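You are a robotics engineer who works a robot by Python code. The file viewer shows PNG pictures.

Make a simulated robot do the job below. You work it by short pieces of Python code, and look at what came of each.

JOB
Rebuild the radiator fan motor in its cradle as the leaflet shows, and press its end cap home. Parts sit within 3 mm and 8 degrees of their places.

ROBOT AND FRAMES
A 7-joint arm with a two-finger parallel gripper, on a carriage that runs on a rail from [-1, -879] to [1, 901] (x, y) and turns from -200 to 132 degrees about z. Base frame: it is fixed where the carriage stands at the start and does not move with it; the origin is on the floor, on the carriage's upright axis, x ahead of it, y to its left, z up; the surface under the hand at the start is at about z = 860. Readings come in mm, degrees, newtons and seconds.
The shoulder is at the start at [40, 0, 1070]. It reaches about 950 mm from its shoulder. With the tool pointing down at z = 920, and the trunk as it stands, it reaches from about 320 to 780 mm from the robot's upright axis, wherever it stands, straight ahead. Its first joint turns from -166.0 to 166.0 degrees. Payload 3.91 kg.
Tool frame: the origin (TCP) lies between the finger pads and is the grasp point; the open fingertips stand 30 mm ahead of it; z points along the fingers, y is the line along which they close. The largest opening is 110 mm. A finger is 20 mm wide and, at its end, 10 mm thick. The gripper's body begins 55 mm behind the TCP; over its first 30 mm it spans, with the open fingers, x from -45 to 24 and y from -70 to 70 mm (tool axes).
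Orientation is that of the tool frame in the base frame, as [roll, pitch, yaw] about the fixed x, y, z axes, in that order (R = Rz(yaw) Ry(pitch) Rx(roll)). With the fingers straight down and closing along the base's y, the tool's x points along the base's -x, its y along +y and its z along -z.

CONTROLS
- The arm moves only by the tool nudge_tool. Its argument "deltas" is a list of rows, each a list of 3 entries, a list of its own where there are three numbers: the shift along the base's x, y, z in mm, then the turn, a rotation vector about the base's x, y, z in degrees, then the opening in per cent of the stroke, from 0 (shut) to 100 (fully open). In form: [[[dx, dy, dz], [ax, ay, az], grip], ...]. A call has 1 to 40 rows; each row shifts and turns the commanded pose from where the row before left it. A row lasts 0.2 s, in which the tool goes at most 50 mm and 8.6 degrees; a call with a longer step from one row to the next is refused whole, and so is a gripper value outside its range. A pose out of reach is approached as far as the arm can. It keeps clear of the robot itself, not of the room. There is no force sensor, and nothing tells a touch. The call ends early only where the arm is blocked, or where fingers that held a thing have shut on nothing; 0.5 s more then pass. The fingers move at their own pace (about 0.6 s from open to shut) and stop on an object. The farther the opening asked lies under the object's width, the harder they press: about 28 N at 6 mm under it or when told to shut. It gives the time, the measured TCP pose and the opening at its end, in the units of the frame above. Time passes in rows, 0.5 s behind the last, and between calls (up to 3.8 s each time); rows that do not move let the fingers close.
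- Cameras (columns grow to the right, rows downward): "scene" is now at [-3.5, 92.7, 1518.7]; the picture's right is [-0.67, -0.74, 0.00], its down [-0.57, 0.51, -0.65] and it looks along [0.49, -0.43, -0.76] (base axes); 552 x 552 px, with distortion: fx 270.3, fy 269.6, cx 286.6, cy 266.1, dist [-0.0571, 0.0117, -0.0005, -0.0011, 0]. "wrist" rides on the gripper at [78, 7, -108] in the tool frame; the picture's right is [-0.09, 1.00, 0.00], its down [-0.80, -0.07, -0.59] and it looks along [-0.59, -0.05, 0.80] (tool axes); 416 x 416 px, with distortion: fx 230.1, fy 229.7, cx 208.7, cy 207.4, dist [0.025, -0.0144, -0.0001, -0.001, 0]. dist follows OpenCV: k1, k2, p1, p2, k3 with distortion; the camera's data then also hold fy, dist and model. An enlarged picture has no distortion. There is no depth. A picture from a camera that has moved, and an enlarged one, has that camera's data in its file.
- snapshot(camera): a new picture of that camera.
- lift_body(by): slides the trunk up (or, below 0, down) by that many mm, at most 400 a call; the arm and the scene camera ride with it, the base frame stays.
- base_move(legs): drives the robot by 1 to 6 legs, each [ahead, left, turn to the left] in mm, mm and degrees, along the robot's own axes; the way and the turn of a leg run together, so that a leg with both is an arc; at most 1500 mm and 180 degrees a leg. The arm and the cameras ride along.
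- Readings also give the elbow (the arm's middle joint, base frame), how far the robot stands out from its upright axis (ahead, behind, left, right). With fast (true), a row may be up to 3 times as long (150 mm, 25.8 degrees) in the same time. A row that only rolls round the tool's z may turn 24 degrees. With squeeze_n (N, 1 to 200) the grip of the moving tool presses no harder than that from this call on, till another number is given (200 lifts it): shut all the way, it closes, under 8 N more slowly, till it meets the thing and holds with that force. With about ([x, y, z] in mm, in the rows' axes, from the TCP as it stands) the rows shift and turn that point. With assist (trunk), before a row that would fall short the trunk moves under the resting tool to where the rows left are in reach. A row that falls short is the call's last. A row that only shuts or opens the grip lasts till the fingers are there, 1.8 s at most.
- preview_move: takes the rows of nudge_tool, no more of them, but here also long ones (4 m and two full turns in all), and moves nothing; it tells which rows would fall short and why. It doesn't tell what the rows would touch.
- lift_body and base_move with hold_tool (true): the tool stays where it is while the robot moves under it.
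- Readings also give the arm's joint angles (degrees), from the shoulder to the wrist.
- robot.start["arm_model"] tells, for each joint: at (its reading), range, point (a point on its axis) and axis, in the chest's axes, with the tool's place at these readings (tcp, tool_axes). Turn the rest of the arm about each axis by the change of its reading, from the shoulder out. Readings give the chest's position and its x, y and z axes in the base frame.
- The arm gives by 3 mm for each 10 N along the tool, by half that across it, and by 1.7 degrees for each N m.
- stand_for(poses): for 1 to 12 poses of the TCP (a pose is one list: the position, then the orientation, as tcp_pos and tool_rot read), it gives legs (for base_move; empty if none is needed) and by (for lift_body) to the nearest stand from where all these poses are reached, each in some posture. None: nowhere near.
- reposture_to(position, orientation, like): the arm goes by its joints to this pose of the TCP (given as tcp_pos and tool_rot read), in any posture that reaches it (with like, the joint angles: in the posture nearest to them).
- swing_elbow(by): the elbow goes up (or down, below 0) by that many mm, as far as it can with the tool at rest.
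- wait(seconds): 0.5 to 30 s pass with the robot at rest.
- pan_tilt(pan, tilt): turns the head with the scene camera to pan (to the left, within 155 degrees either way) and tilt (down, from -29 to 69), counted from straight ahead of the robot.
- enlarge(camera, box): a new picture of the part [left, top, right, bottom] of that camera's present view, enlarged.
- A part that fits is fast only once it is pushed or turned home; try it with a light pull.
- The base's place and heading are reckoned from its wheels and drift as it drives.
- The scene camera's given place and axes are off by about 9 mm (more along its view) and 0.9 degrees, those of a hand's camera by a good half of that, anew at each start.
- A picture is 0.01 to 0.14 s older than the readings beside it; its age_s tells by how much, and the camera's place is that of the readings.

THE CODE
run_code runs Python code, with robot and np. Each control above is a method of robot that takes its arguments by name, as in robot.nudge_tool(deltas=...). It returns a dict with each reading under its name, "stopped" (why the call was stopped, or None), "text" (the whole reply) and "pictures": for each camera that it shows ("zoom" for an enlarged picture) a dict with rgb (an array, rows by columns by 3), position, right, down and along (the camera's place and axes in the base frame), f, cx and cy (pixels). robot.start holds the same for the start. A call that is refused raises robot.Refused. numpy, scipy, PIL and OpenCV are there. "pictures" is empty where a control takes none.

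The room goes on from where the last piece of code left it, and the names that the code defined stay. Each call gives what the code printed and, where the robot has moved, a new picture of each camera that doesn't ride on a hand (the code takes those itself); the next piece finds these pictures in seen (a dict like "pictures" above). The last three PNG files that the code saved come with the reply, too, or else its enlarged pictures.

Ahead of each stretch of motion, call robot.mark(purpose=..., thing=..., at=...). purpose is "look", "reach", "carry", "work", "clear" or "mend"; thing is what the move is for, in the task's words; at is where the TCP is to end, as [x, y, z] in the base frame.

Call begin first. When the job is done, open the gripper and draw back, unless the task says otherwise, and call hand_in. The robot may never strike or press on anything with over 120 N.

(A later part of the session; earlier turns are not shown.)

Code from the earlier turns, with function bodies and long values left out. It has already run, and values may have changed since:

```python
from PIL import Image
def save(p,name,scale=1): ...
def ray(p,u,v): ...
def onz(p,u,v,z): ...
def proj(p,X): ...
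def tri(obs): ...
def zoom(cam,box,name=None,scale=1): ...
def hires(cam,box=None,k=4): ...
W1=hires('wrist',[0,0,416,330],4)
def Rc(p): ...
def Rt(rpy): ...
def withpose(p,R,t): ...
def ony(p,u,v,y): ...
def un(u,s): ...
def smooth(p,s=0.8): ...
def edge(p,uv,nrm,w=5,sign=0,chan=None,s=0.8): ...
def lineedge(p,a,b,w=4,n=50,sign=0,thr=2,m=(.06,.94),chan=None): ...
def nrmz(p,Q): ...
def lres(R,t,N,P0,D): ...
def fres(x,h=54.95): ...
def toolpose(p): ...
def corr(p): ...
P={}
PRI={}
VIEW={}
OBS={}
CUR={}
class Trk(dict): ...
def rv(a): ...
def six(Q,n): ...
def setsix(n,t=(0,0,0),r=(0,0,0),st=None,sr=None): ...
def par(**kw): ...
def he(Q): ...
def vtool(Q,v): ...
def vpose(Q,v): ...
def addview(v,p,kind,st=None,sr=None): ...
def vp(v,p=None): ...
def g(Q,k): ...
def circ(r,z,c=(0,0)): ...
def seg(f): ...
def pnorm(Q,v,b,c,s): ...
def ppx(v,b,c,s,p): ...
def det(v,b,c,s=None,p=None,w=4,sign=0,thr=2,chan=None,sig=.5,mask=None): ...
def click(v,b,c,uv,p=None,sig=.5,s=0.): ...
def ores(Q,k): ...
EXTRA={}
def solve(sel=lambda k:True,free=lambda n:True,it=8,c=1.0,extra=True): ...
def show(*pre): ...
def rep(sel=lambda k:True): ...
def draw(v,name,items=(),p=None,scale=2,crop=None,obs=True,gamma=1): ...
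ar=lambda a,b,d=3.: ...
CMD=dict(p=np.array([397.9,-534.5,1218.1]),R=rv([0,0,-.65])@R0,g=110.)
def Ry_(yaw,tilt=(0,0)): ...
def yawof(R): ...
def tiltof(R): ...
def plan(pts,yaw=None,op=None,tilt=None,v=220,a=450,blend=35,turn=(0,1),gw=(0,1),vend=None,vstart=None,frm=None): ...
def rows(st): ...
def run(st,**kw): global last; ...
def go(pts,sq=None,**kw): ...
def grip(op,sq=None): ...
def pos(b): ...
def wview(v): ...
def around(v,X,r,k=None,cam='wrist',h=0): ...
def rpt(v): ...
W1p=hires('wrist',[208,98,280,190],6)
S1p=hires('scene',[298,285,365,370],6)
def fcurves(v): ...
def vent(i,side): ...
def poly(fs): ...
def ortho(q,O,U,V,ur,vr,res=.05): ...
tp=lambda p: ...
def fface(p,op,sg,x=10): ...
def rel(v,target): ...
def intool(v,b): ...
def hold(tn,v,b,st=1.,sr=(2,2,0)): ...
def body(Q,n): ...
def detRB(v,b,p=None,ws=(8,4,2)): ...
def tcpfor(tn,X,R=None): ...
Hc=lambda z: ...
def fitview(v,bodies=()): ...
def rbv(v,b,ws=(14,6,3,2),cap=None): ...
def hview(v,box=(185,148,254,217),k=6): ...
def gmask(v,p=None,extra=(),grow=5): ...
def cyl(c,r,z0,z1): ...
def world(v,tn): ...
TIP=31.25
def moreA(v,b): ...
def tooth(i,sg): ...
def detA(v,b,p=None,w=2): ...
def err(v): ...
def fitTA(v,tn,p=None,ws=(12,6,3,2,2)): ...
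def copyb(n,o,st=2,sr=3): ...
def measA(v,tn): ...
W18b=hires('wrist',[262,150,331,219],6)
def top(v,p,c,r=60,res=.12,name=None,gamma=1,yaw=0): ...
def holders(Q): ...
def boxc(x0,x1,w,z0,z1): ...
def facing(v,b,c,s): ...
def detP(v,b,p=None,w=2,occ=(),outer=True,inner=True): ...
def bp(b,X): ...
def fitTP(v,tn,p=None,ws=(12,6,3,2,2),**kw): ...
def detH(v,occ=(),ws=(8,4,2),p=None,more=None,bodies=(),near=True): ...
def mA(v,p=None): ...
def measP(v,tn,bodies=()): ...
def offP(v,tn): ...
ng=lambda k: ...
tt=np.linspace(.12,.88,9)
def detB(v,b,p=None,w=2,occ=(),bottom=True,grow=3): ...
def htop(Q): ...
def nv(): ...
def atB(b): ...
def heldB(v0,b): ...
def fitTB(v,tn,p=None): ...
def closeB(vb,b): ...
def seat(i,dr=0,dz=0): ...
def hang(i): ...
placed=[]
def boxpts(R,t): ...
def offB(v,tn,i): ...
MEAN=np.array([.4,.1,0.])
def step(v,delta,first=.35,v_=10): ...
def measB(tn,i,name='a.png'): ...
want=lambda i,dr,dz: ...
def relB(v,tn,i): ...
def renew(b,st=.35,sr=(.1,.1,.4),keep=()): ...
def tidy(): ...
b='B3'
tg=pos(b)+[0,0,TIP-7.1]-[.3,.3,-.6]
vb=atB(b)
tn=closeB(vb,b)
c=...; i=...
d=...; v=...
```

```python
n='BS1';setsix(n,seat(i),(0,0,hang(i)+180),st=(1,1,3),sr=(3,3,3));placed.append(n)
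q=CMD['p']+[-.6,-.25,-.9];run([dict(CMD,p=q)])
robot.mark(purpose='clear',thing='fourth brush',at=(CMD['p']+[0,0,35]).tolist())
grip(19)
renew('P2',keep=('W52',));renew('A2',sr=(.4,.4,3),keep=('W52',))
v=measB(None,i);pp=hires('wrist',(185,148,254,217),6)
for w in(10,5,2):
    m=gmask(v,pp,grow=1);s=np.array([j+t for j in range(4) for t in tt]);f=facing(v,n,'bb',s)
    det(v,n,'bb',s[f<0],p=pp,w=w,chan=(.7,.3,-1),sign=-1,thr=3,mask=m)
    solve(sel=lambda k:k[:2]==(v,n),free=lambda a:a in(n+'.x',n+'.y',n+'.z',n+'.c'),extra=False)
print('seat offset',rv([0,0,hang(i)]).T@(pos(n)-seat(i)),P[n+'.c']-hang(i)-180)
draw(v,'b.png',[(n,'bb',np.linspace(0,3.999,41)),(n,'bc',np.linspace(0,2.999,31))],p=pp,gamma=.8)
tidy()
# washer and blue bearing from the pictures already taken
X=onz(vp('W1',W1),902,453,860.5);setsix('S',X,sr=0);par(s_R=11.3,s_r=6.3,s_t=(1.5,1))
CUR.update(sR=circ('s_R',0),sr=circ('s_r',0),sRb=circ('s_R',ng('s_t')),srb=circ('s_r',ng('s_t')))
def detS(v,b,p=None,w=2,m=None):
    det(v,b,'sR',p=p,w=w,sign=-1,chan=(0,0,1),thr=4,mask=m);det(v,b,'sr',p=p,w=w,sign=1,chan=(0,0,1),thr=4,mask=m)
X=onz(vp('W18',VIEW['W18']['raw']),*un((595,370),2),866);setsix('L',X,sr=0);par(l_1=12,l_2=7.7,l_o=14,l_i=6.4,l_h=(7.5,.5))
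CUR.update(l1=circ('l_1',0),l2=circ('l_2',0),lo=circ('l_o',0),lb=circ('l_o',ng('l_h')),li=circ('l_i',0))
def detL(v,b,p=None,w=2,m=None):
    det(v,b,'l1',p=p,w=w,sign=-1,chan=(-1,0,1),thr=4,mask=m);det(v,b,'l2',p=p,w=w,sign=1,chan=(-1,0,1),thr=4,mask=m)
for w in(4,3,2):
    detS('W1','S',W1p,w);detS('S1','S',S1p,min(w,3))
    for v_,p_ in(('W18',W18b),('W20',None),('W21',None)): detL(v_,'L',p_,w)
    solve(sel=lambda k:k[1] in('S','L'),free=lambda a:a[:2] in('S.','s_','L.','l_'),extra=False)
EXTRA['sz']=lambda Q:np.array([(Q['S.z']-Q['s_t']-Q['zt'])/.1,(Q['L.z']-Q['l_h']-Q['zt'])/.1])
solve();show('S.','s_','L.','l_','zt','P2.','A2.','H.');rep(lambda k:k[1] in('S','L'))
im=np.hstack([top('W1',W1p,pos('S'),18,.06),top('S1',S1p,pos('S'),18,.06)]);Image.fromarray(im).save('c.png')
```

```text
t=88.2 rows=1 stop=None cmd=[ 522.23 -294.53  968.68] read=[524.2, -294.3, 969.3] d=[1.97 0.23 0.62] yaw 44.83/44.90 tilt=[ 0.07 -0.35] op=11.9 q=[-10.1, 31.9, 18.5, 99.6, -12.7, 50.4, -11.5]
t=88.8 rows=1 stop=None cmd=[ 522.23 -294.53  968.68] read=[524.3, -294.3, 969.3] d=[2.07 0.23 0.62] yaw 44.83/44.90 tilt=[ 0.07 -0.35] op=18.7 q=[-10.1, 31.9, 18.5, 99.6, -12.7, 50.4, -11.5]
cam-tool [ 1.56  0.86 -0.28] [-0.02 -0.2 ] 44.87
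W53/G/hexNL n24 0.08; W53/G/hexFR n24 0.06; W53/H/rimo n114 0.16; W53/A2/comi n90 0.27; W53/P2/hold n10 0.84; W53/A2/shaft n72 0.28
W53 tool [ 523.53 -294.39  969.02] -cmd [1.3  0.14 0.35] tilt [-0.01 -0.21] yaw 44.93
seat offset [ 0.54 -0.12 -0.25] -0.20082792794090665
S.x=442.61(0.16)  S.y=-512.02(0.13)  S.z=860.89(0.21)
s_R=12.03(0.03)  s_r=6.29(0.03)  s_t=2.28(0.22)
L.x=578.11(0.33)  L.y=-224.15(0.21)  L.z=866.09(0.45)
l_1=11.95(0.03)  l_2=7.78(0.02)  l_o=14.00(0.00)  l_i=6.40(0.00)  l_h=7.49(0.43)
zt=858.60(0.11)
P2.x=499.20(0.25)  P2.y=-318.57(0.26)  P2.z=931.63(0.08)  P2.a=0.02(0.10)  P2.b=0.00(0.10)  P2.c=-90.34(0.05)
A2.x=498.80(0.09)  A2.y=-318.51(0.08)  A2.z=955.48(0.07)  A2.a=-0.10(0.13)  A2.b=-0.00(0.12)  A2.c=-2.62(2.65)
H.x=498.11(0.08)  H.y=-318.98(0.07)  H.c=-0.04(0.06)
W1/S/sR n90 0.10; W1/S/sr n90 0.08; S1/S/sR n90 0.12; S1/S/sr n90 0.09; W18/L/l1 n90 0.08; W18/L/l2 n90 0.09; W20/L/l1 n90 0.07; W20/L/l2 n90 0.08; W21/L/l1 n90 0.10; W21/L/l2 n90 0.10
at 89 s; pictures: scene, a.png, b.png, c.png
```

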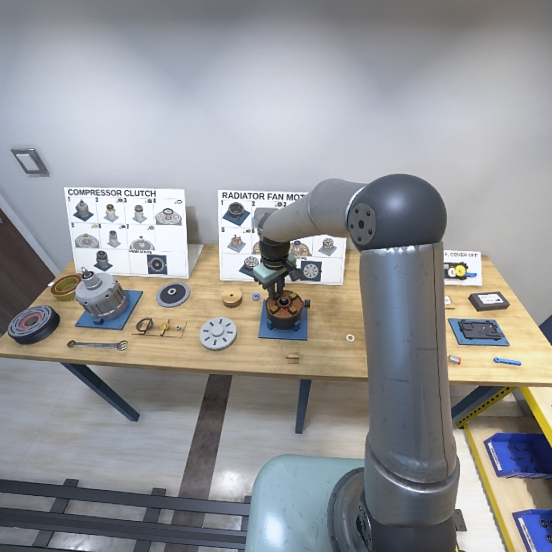

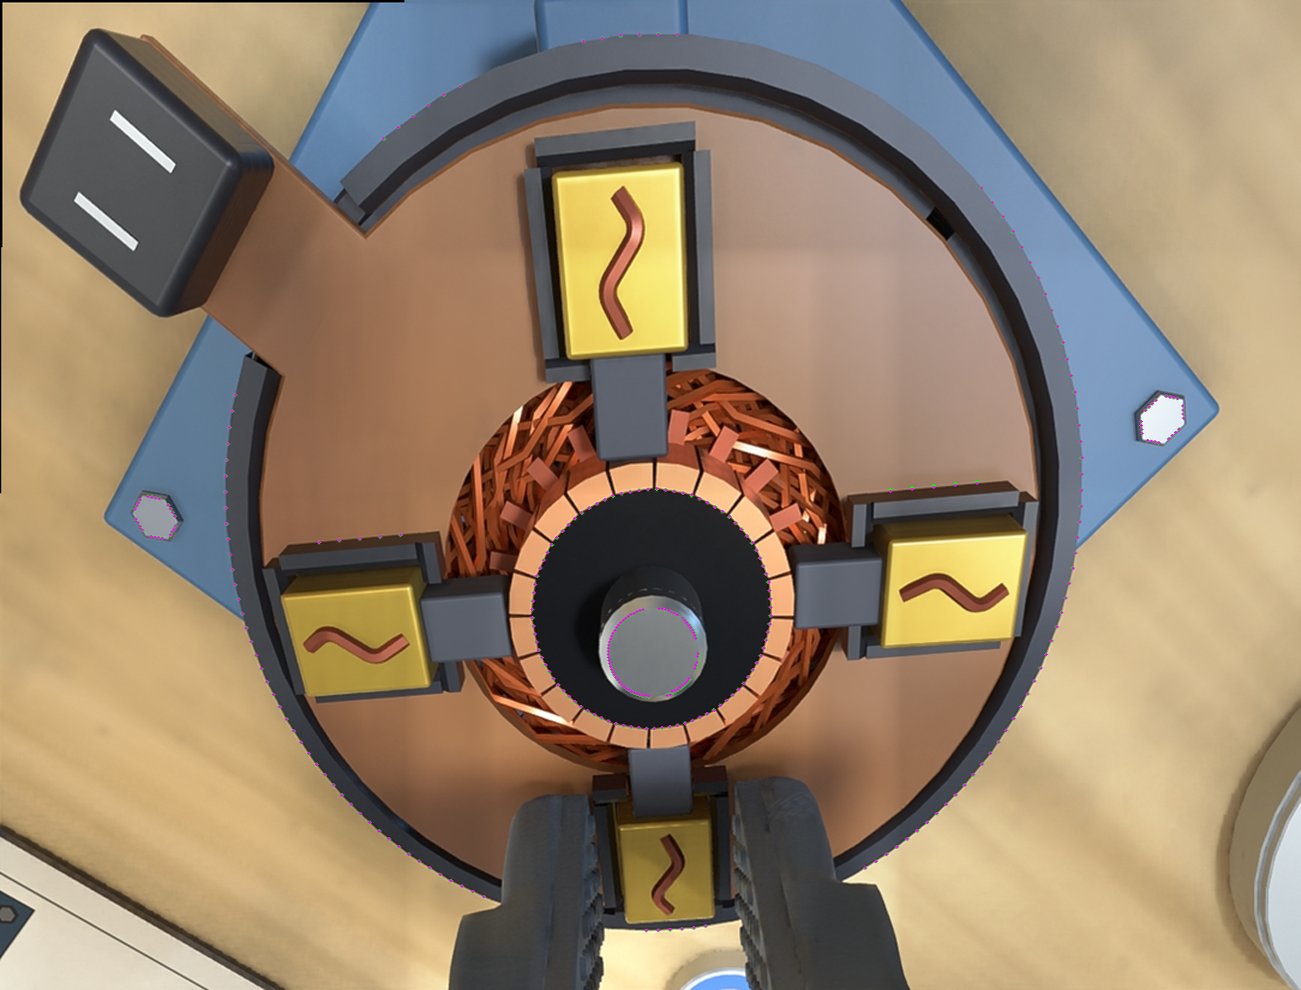

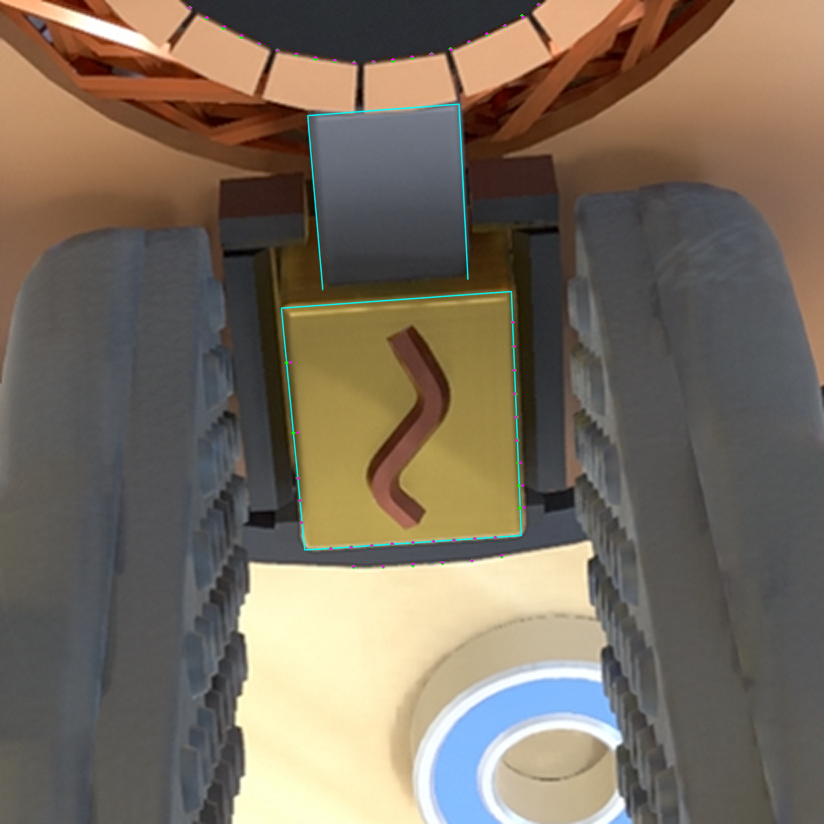

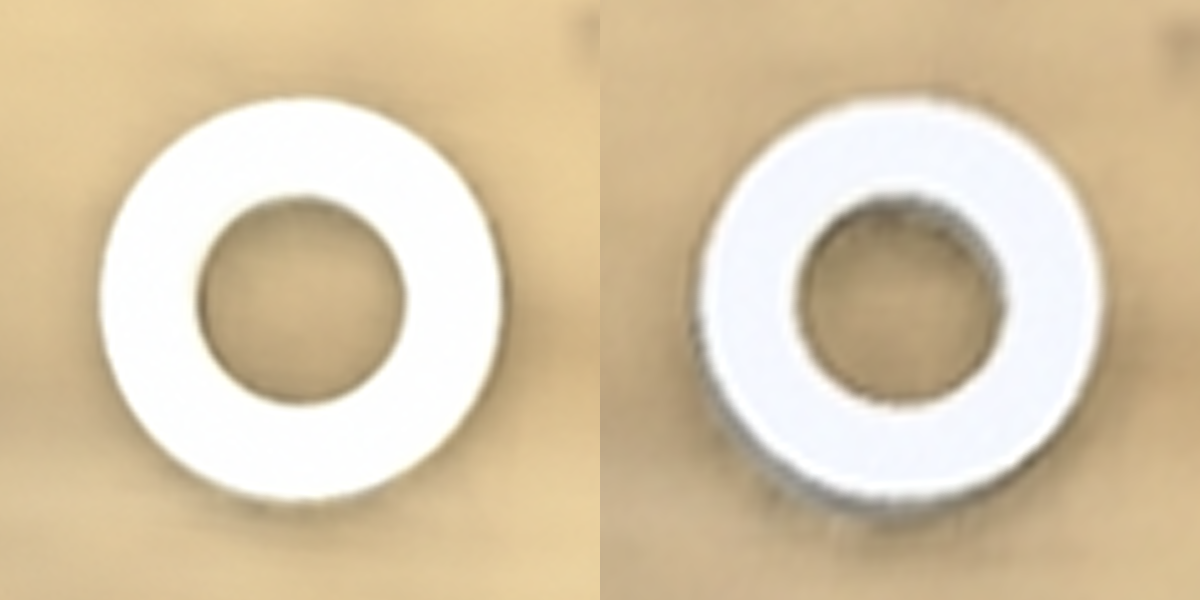

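```python
tg=np.array([P['S.x'],P['S.y'],P['zt']+TIP+5.5])-[.5,.3,-.4];c=CMD['p']
robot.mark(purpose='reach',thing='washer',at=[P['S.x'],P['S.y'],P['zt']+TIP])
go([[c[0],c[1],1014],[tg[0],tg[1],990],tg],op=33,blend=[18,50],gw=(.2,.3),v=190,a=350,vend=(14,40))
v=nv();wview(v);VIEW[v]['pic']=hires('wrist',(185,140,254,209),6)
def detS2(v,b,p=None,w=2,m=None):
    s=ar(0,360,3.);f=facing(v,b,'sR',s);m=m or gmask(v,p,grow=3)
    det(v,b,'sR',s[f<0],p=p,w=w,sign=-1,chan=(0,0,1),thr=3,mask=m);f=facing(v,b,'sr',s);det(v,b,'sr',s[f>0],p=p,w=w,sign=1,chan=(0,0,1),thr=3,mask=m)
for w in(22,10,4,2): detS2(v,'S',w=w);fitview(v)
solve();rpt(v);show('S.','s_','zt');print(intool(v,'S'));rep(lambda k:k[0]==v)
draw(v,'a.png',[('S','sRb',ar(150,300)),('S','srb',ar(-30,120))],scale=2.6)
```

```text
t=92.0 rows=14 stop=None cmd=[ 442.11 -512.32  895.75] read=[442.8, -511.6, 896.5] d=[0.69 0.72 0.75] yaw 44.83/44.90 tilt=[-0.07  0.21] op=32.6 q=[11.2, 25.8, 12.2, 125.9, -10.8, 29.4, -36.3]
cam-tool [ 0.83  0.32 -1.33] [-0.04  0.14] 44.88
W54 tool [ 442.99 -511.41  895.11] -cmd [ 0.88  0.9  -0.64] tilt [-0.09  0.23] yaw 44.89
S.x=442.60(0.15)  S.y=-512.04(0.13)  S.z=860.92(0.21)
s_R=12.04(0.02)  s_r=6.33(0.02)  s_t=2.32(0.21)
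zt=858.59(0.11)
[ 0.59 -0.23 34.19]
W54/S/sR n66 0.18; W54/S/sr n57 0.09
at 92 s; pictures: scene, a.png
```

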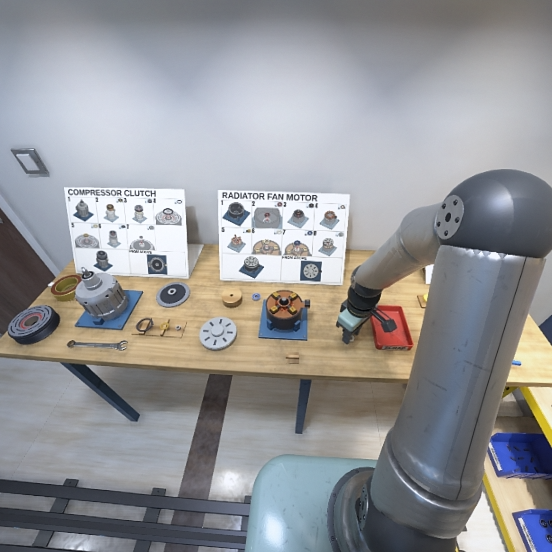

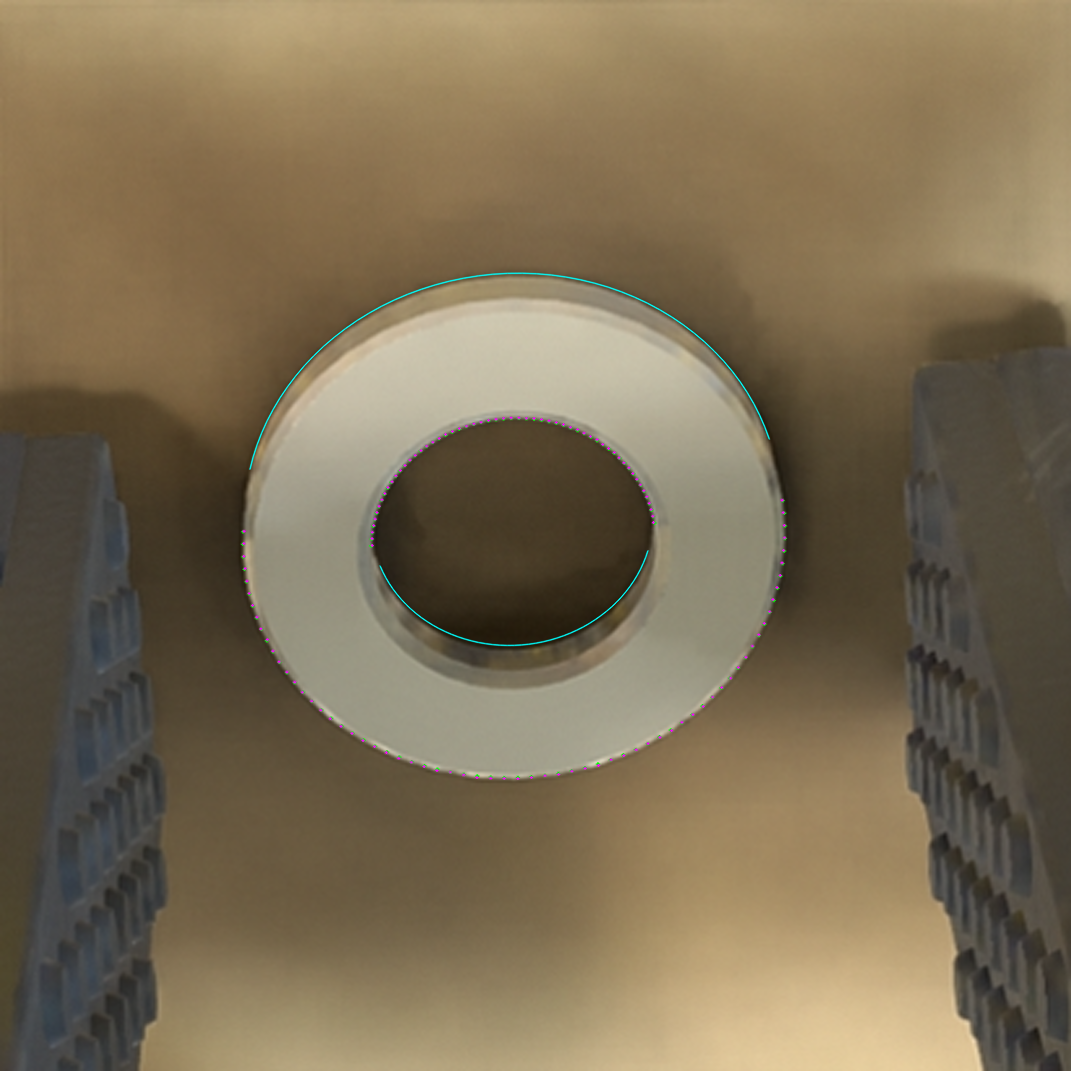

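```python
tg=np.array([CMD['p'][0]-.2,CMD['p'][1]-.3,P['zt']+TIP-.5])
go([tg],v=12,a=100,op=29.5)
v=nv();wview(v);VIEW[v]['pic']=hires('wrist',(185,144,254,213),6)
for w in(22,10,4,2): detS2(v,'S',w=w);fitview(v)
rpt(v);print(intool(v,'S'),'tip over table',vtool(P,v)[1][2]-TIP-P['zt']);vs=v
draw(v,'a.png',scale=2)
```

```text
t=92.9 rows=4 stop=None cmd=[ 441.91 -512.62  889.34] read=[443.0, -512.1, 890.4] d=[1.09 0.52 1.06] yaw 44.83/44.90 tilt=[0.   0.14] op=29.9 q=[11.0, 26.5, 11.9, 125.9, -11.1, 28.6, -36.0]
cam-tool [ 2.14  0.99 -0.04] [-0.07  0.22] 44.81
W55 tool [ 443.29 -511.6   889.65] -cmd [1.37 1.02 0.3 ] tilt [-0.07  0.24] yaw 44.85
[ 0.69  0.11 28.73] tip over table -0.19708053049544105
at 93 s; pictures: scene, a.png
```

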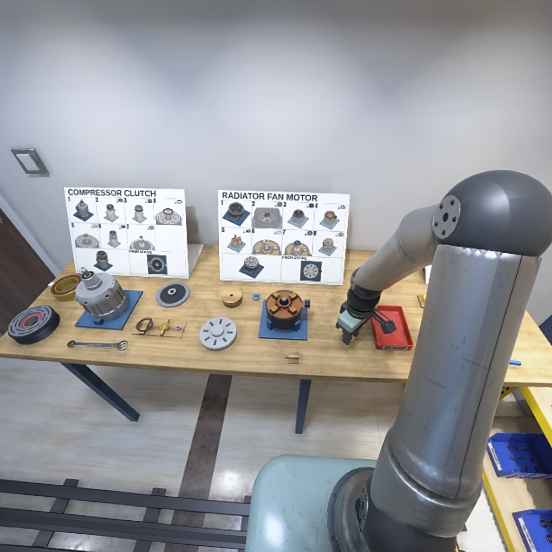

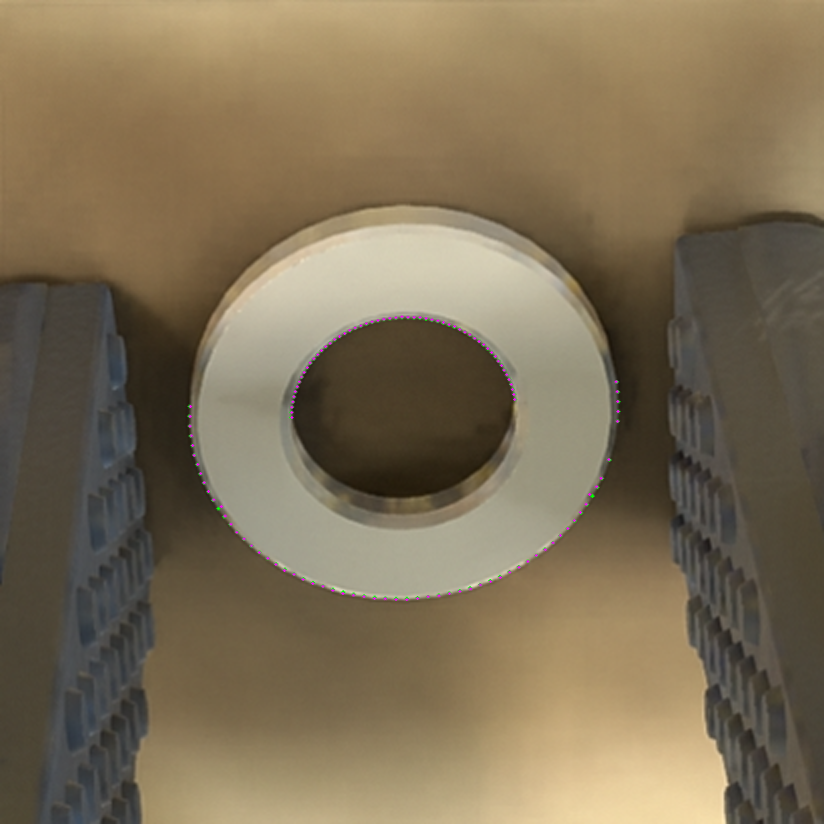

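```python
run([dict(CMD,g=26),dict(CMD,g=16)],squeeze_n=16)
def heldS(tn,v0):
    v=nv();wview(v);VIEW[v]['pic']=hires('wrist',(185,144,254,213),6);it=intool(v0,'S')
    setsix(tn,[it[0],0,it[2]],st=(1,.2,.25),sr=(2,3,0))
    for w in(10,4,2): detS2(v,tn,w=w);solve(sel=lambda k:k[:2]==(v,tn),free=lambda n:n.startswith(tn+'.'),extra=False)
    show(tn+'.');rep(lambda k:k[0]==v);return v
v=heldS('TS1',vs);draw(v,'a.png')
if 22<last['opening']<25:
    robot.mark(purpose='carry',thing='washer',at=[P['A2.x'],P['A2.y'],975.5])
    go([CMD['p']+[0,0,10]],v=40)
    v=heldS('TS2',vs);draw(v,'b.png')
```

```text
t=93.8 rows=2 stop=None cmd=[ 441.91 -512.62  889.34] read=[443.1, -512.3, 890.1] d=[1.19 0.32 0.76] yaw 44.83/44.90 tilt=[-0.14  0.  ] op=23.4 q=[11.0, 26.5, 11.9, 126.0, -11.2, 28.4, -36.0]
cam-tool [0.86 0.38 0.38] [0.03 0.09] 44.72
TS1.x=0.47(0.11)  TS1.y=0.00(0.01)  TS1.z=28.82(0.20)  TS1.a=-0.11(0.24)  TS1.b=-0.81(0.23)
W56/TS1/sR n45 0.12; W56/TS1/sr n57 0.06
t=94.5 rows=2 stop=None cmd=[ 441.91 -512.62  899.34] read=[442.4, -510.8, 900.7] d=[0.49 1.82 1.36] yaw 44.83/44.90 tilt=[-0.14  0.  ] op=23.3 q=[11.3, 25.1, 12.4, 125.9, -10.6, 29.9, -36.4]
cam-tool [1.31 2.07 0.54] [-0.02  0.09] 44.9
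TS2.x=0.51(0.12)  TS2.y=0.01(0.02)  TS2.z=28.75(0.21)  TS2.a=0.05(0.25)  TS2.b=-0.86(0.24)
W57/TS2/sR n40 0.11; W57/TS2/sr n57 0.08
at 95 s; pictures: scene, a.png, b.png
```

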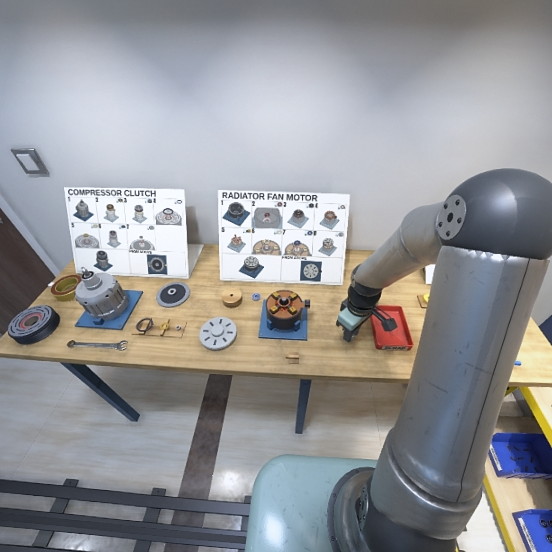

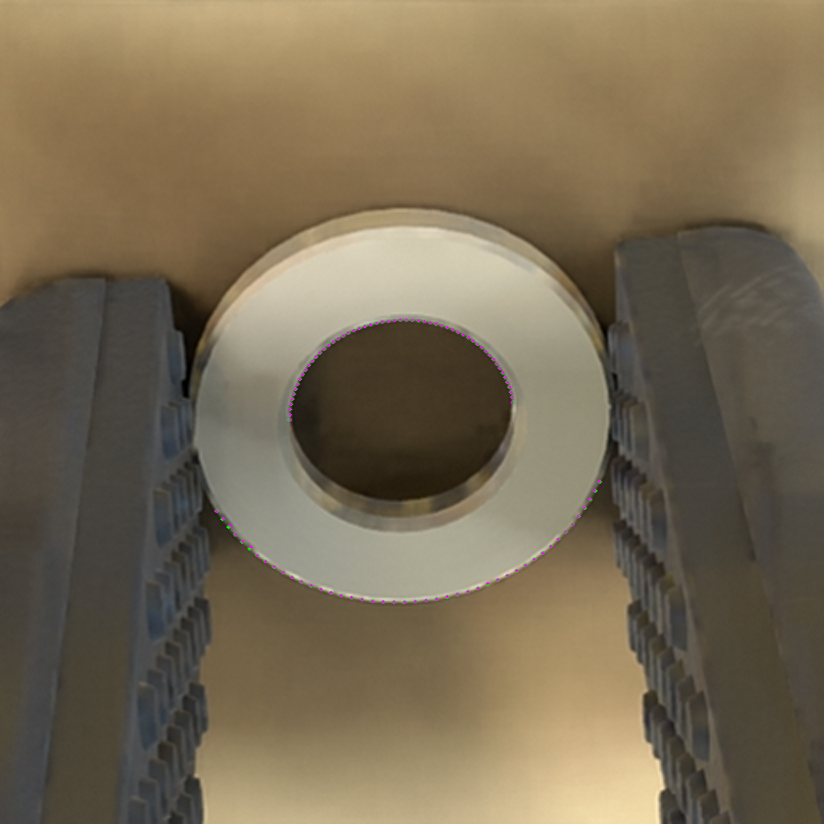

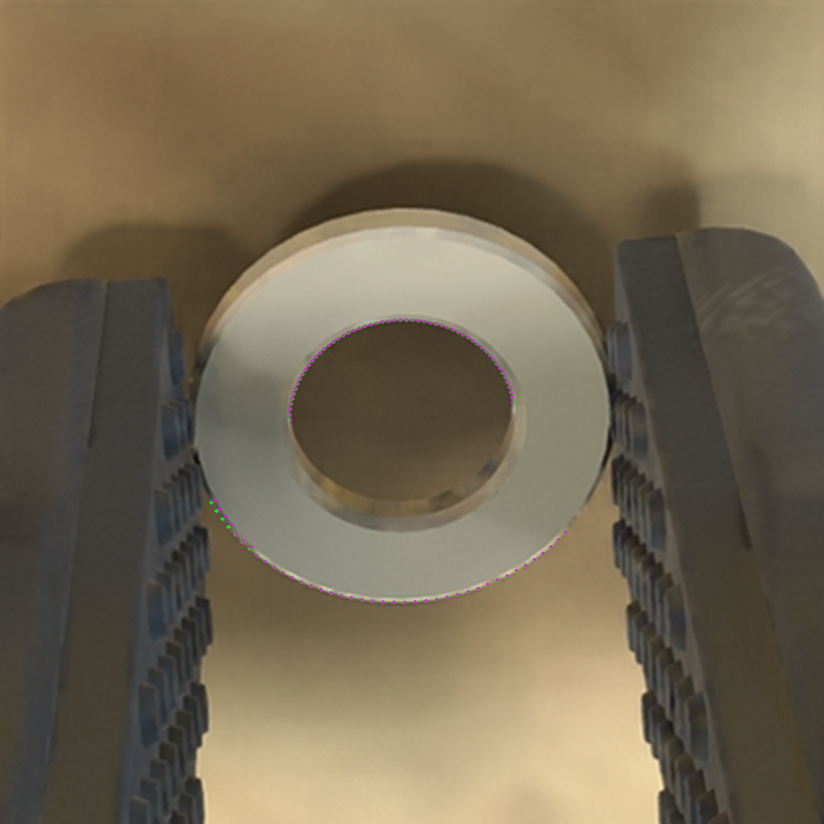

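```python
MEAN=np.array([.7,.1,0.])
tn='TS2';tg=tcpfor(tn,pos('A2')+[0,0,2.4+3.5])-MEAN;c=CMD['p']
robot.mark(purpose='carry',thing='washer',at=[tg[0],tg[1],975.5])
go([[c[0],c[1],1000],[tg[0],tg[1],1016],tg],blend=[60,15],v=140,a=230,vend=(12,25))
def measR(tn,r,h,name='a.png',items=(),shaft=False):
    v=nv();wview(v);VIEW[v]['pic']=around(v,Hc(868),92,k=4,h=30);X=world(v,tn)[1]
    occ=[cyl(X,r+.3,X[2]-h,X[2]+.3)];occ2=occ+[[bp('P2',[x,y,z]) for x in(49,75) for y in(-9.5,9.5) for z in(-3,15)]]
    def more(w,m): det(v,'A2','comi',sign=1,w=w,chan=(1,0,-1),thr=8,mask=gmask(v,None,occ,grow=4))
    detH(v,occ2,more=more,ws=(12,6,3,2));rep(lambda k:k[0]==v);rpt(v)
    draw(v,name,list(items)+[('A2','shaft')],scale=1.2);d=world(v,tn)[1]-pos('A2');print('off shaft top',d);return v,d
v,d=measR(tn,12,2.5,items=[(tn,'sR'),(tn,'sr')])
```

```text
t=98.0 rows=16 stop=None cmd=[ 498.47 -318.27  990.13] read=[498.5, -318.5, 990.2] d=[ 0.03 -0.23  0.07] yaw 44.83/44.90 tilt=[-0.14  0.  ] op=23.3 q=[-5.9, 26.4, 21.0, 105.2, -11.9, 50.6, -12.9]
cam-tool [ 0.34 -0.06 -0.17] [-0.15  0.01] 44.86
W58/G/hexNR n24 0.05; W58/G/hexNL n24 0.08; W58/G/hexFR n24 0.09; W58/H/rimo n78 0.13; W58/A2/comi n41 0.21; W58/H/rimn n26 0.22
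W58 tool [ 498.86 -318.27  990.1 ] -cmd [ 0.39 -0.01 -0.03] tilt [-0.03  0.05] yaw 44.85
off shaft top [-0.34 -0.12  5.87]
at 98 s; pictures: scene, a.png
```

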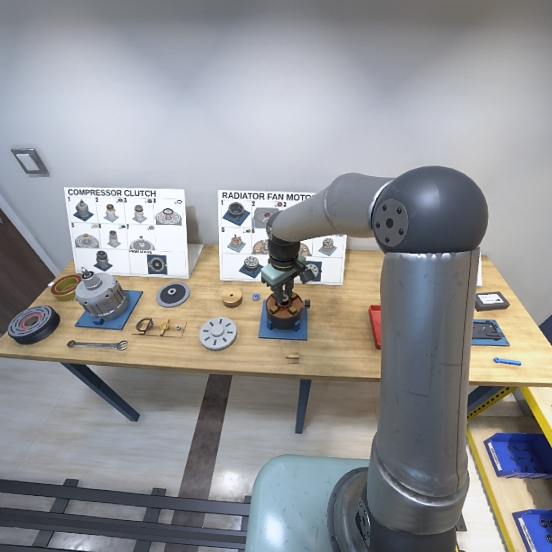

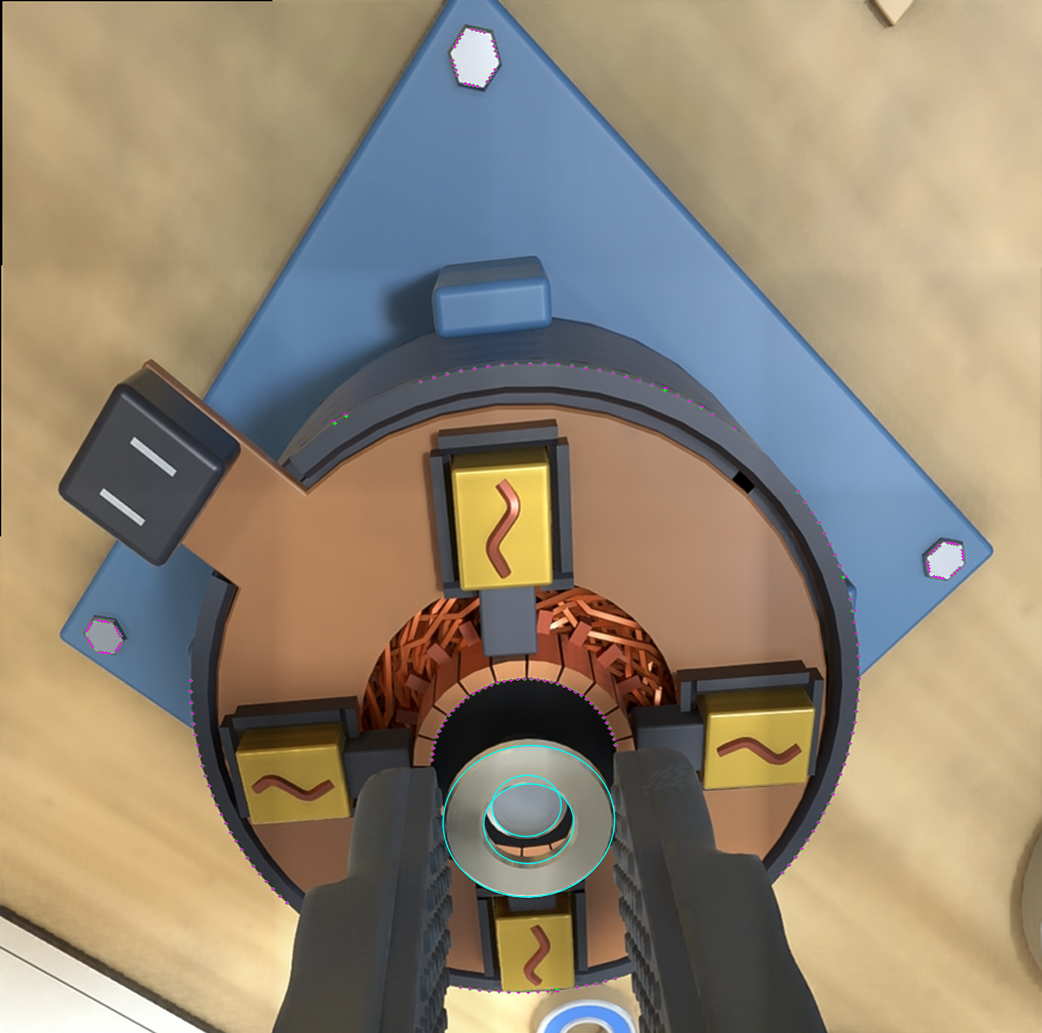

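```python
step(v,-d+[0,0,-1.5],first=.2,v_=10)
v,d=measR(tn,12,2.5,items=[(tn,'sR'),(tn,'sr')])
```

```text
t=99.3 rows=5 stop=None cmd=[ 498.61 -318.21  982.74] read=[499.4, -317.6, 982.2] d=[ 0.79  0.61 -0.54] yaw 44.83/44.90 tilt=[-0.21  0.07] op=23.3 q=[-6.2, 27.2, 20.8, 105.4, -12.3, 49.7, -12.6]
cam-tool [ 0.65  0.91 -2.42] [-0.08  0.2 ] 44.86
W59/G/hexNR n24 0.06; W59/G/hexNL n24 0.09; W59/G/hexFR n23 0.06; W59/H/rimo n77 0.13; W59/A2/comi n33 0.18; W59/H/rimn n24 0.27
W59 tool [ 499.36 -317.78  982.15] -cmd [ 0.75  0.44 -0.59] tilt [-0.06  0.08] yaw 44.84
off shaft top [ 0.14  0.36 -2.08]
at 99 s; pictures: scene, a.png
```

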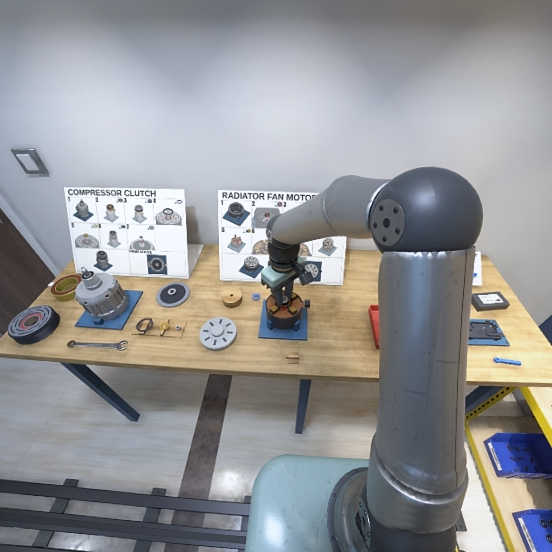

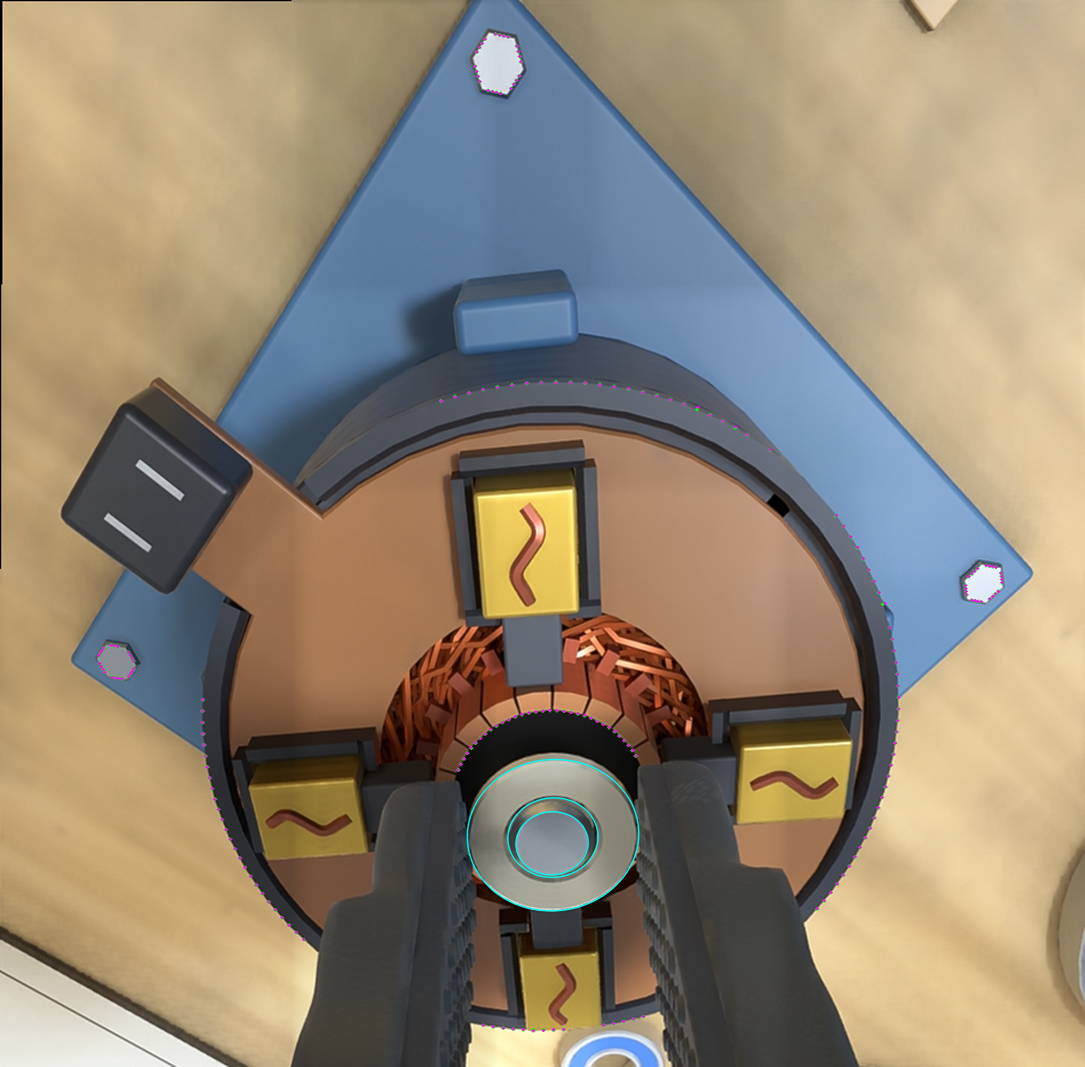

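```python
go([[CMD['p'][0]-.2,CMD['p'][1]-.25,975.9]],v=12,a=100)
robot.mark(purpose='clear',thing='washer',at=(CMD['p']+[0,0,30]).tolist())
grip(29.5)
renew('A2',sr=(.4,.4,3),keep=('W59',))
v,d=measR(tn,12,5,items=[])
pp=hires('wrist',(185,144,254,213),6);setsix('S2',pos('A2')+[0,0,P['a_zc']+2.3],st=(1,1,2),sr=(2,2,0))
mk=gmask(v,pp,[cyl(pos('A2'),6.2,946,955.5)],grow=3)
for w in(10,4,2):
    det(v,'S2','sR',ar(0,360),p=pp,w=w,sign=-1,chan=(0,0,1),thr=3,mask=mk);solve(sel=lambda k:k[:2]==(v,'S2'),free=lambda n:n.startswith('S2.'),extra=False)
print(pos('S2')-pos('A2')-[0,0,P['a_zc']]);show('S2');draw(v,'b.png',[('S2','sr')],p=pp);OBS.pop((v,'S2','sR'));
```

```text
t=100.4 rows=4 stop=None cmd=[ 498.41 -318.46  975.9 ] read=[499.3, -317.3, 974.9] d=[ 0.89  1.16 -1.  ] yaw 44.83/44.80 tilt=[-0.07  0.07] op=23.3 q=[-6.5, 27.8, 20.6, 105.7, -12.6, 48.8, -12.3]
t=101.6 rows=1 stop=None cmd=[ 498.41 -318.46  975.9 ] read=[499.2, -317.3, 974.9] d=[ 0.79  1.16 -1.  ] yaw 44.83/44.80 tilt=[-0.07  0.07] op=29.0 q=[-6.5, 27.8, 20.6, 105.7, -12.6, 48.8, -12.3]
cam-tool [ 1.08  1.51 -0.92] [-0.17  0.07] 44.87
W60/G/hexNR n24 0.06; W60/G/hexNL n24 0.08; W60/G/hexFR n20 0.07; W60/H/rimo n81 0.14; W60/A2/comi n46 0.16; W60/H/rimn n24 0.34
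W60 tool [ 499.34 -317.29  975.6 ] -cmd [ 0.94  1.17 -0.3 ] tilt [-0.05  0.04] yaw 44.84
off shaft top [ 0.15  0.85 -8.63]
[-0.53 -0.23  3.04]
S2.x=498.28(0.11)  S2.y=-318.75(0.10)  S2.z=946.08(0.27)  S2.a=3.36(0.41)  S2.b=-3.57(0.42)
at 102 s; pictures: scene, a.png, b.png
```

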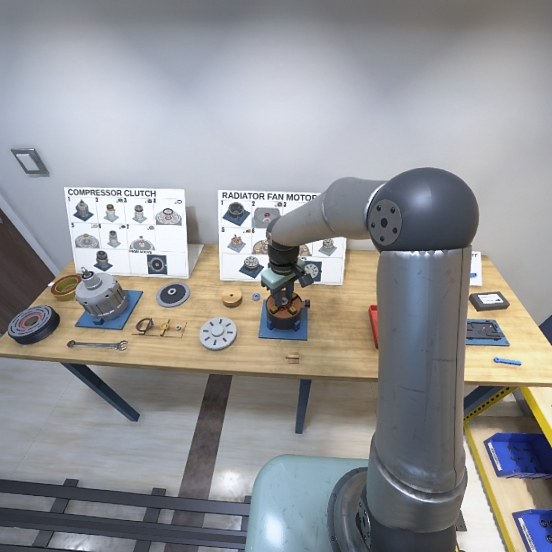

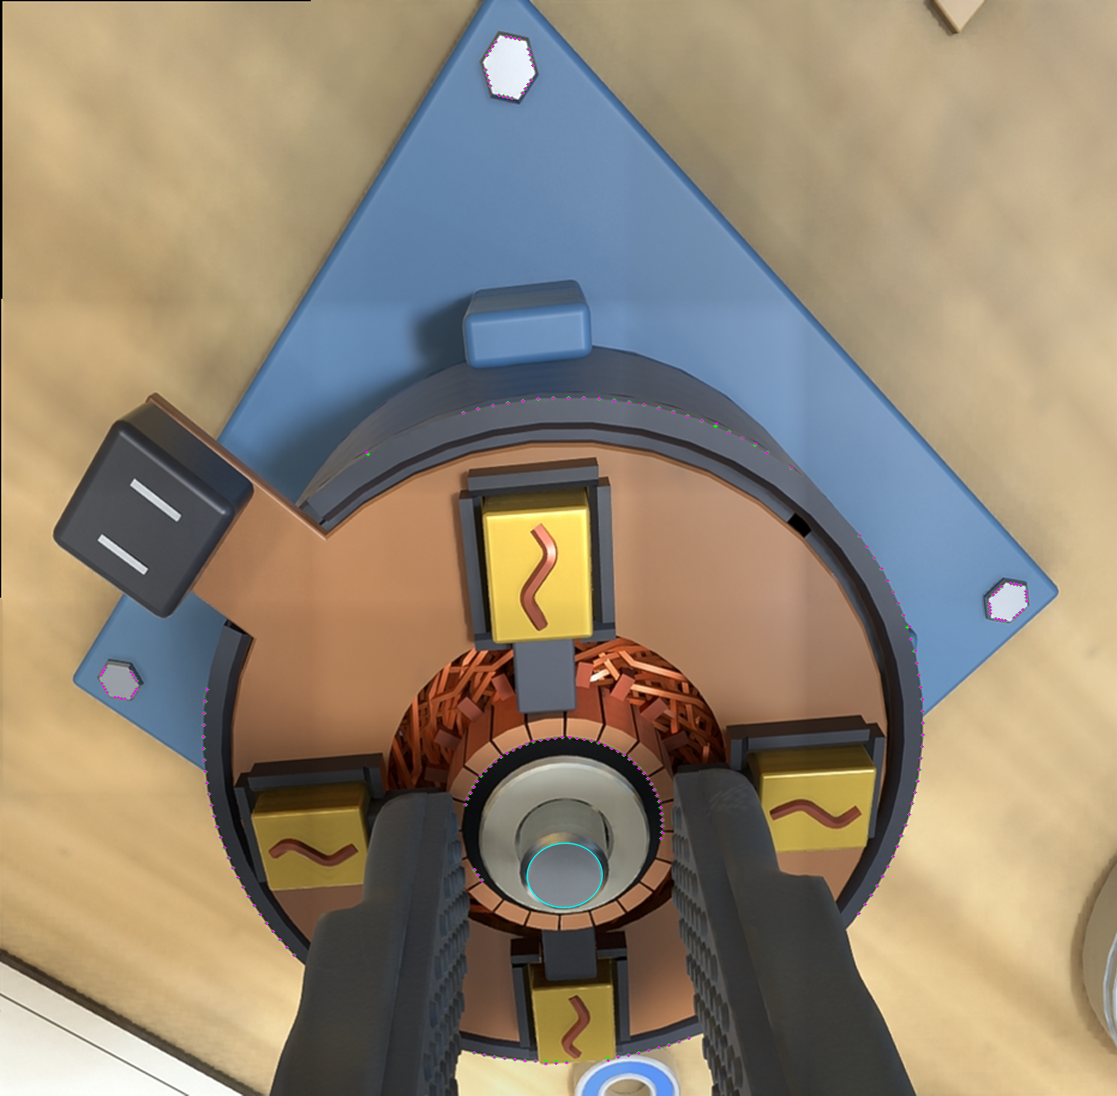

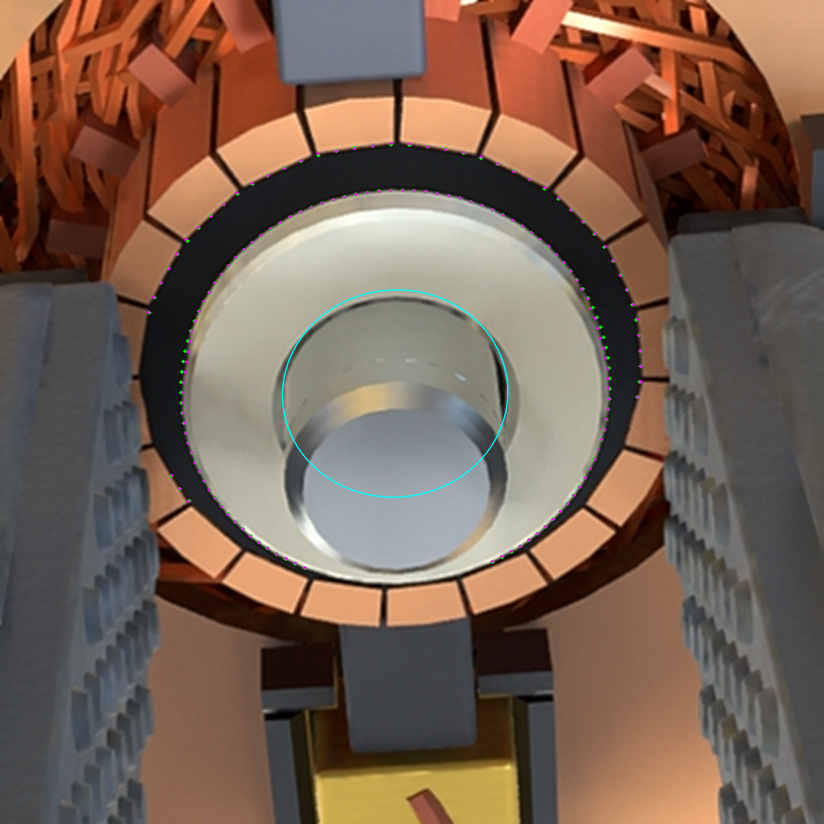

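```python
tg=np.array([P['L.x'],P['L.y'],P['zt']+TIP+2.2])-[.5,.3,-.5];c=CMD['p']
robot.mark(purpose='reach',thing='blue bearing',at=[P['L.x'],P['L.y'],P['zt']+TIP+.8])
go([[c[0],c[1],1012],[tg[0],tg[1],1000],tg],op=38,blend=[18,42],gw=(.2,.35),v=180,a=350,vend=(14,35))
v=nv();wview(v);VIEW[v]['pic']=hires('wrist',(185,146,254,215),6)
for w in(22,10,4,2): detL(v,'L',w=w);fitview(v)
solve();rpt(v);show('L.','l_','zt');print(intool(v,'L'),'tip over table',vtool(P,v)[1][2]-TIP-P['zt']);rep(lambda k:k[0]==v);vl=v
draw(v,'a.png',[('L','lo'),('L','lb',ar(150,300)),('L','li')],scale=2)
```

```text
t=104.3 rows=11 stop=None cmd=[ 577.61 -224.46  892.54] read=[579.3, -223.1, 890.1] d=[ 1.69  1.36 -2.44] yaw 44.83/44.90 tilt=[-0.07 -0.21] op=38.0 q=[-17.1, 49.0, 17.4, 82.2, -16.9, 51.3, -6.1]
cam-tool [ 1.64  1.98 -2.64] [-0.12 -0.01] 44.85
W61 tool [ 579.01 -222.77  890.46] -cmd [ 1.4   1.69 -2.08] tilt [-0.09 -0.09] yaw 44.87
L.x=578.32(0.29)  L.y=-224.03(0.19)  L.z=865.78(0.39)
l_1=11.95(0.03)  l_2=7.81(0.02)  l_o=14.00(0.00)  l_i=6.40(0.00)  l_h=7.20(0.38)
zt=858.58(0.11)
[ 1.38 -0.35 24.69] tip over table 0.627518303046827
W61/L/l1 n90 0.20; W61/L/l2 n90 0.20
at 104 s; pictures: scene, a.png
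```

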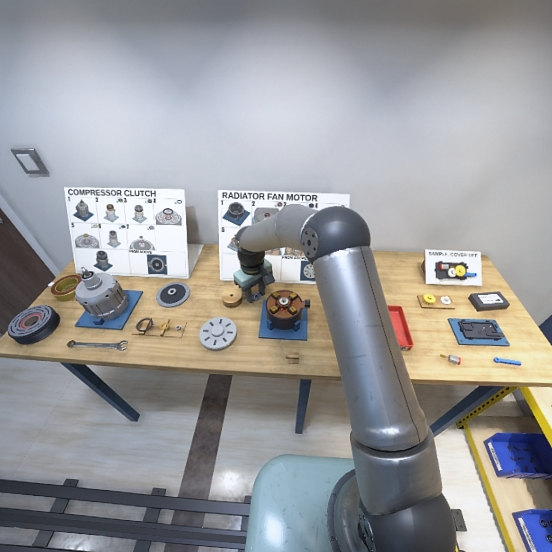

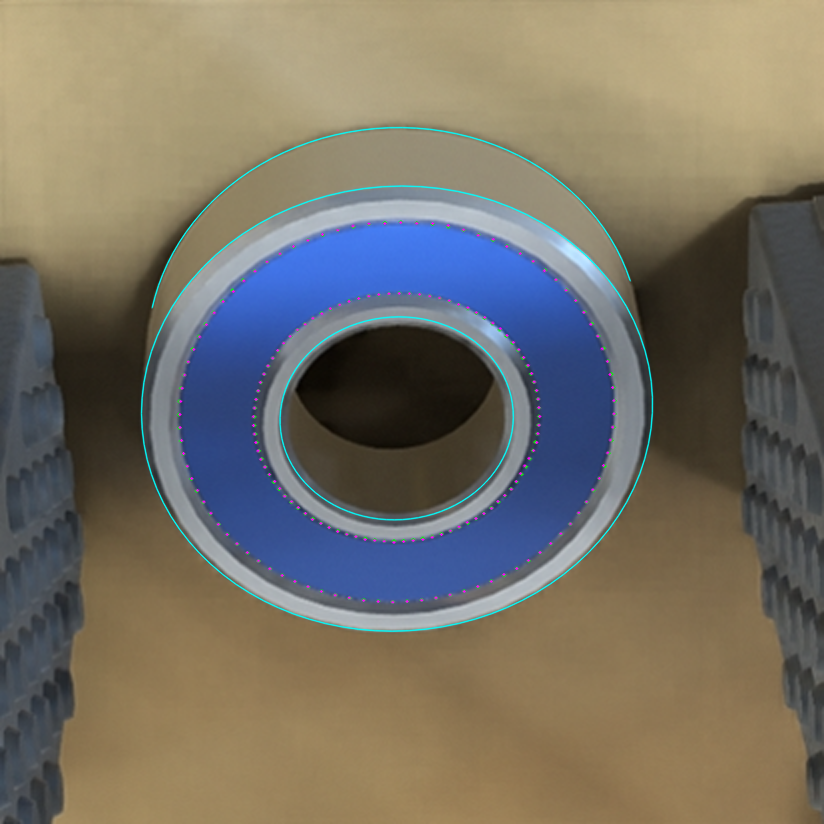

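```python
run([dict(CMD,g=32),dict(CMD,g=0)],squeeze_n=22)
def heldL(tn,v0,v=None):
    if v is None: v=nv();wview(v);VIEW[v]['pic']=pp=hires('wrist',(185,146,254,215),6)
    else: pp=hires('wrist',(185,146,254,215),6)
    it=intool(v0,'L');setsix(tn,[it[0],0,it[2]],st=(1,.2,.3),sr=(2,3,0))
    for w in(10,4,2): detL(v,tn,pp,w=w);solve(sel=lambda k:k[:2]==(v,tn),free=lambda n:n.startswith(tn+'.'),extra=False)
    show(tn+'.');return v
tn='TL1';v=heldL(tn,vl)
if 26<last['opening']<29:
    tg=tcpfor(tn,pos('A2')+[0,0,7.5+3.5])-MEAN;c=CMD['p']
    robot.mark(purpose='carry',thing='blue bearing',at=[tg[0],tg[1],978])
    go([[c[0],c[1],1012],[tg[0],tg[1],1016],tg],blend=[50,15],v=140,a=230,vend=(12,25),vstart=(6,40))
    v,d=measR(tn,14,7.6,items=[(tn,'l1'),(tn,'l2')])
```

```text
t=105.2 rows=2 stop=None cmd=[ 577.61 -224.46  892.54] read=[579.3, -223.1, 889.9] d=[ 1.69  1.36 -2.64] yaw 44.83/44.90 tilt=[-0.14 -0.14] op=26.8 q=[-17.1, 49.1, 17.4, 82.2, -16.9, 51.3, -6.1]
cam-tool [ 1.73  1.98 -2.75] [-0.12 -0.  ] 44.85
TL1.x=1.29(0.10)  TL1.y=0.01(0.01)  TL1.z=24.70(0.17)  TL1.a=-0.02(0.25)  TL1.b=-0.35(0.23)
t=108.3 rows=14 stop=None cmd=[ 499.02 -317.74  991.19] read=[499.2, -316.5, 991.1] d=[ 0.18  1.24 -0.09] yaw 44.83/44.90 tilt=[-0.14 -0.14] op=26.8 q=[-6.9, 26.3, 19.9, 105.0, -11.3, 50.6, -13.4]
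cam-tool [ 0.38  1.3  -1.51] [0.02 0.04] 44.92
W63/G/hexNR n24 0.05; W63/G/hexNL n24 0.05; W63/G/hexFR n24 0.04; W63/H/rimo n77 0.14; W63/A2/comi n42 0.24; W63/H/rimn n22 0.21
W63 tool [ 499.35 -316.85  990.7 ] -cmd [ 0.33  0.89 -0.49] tilt [ 0.01 -0.03] yaw 44.9
off shaft top [-0.36  0.79 10.51]
at 108 s; pictures: scene, a.png
```

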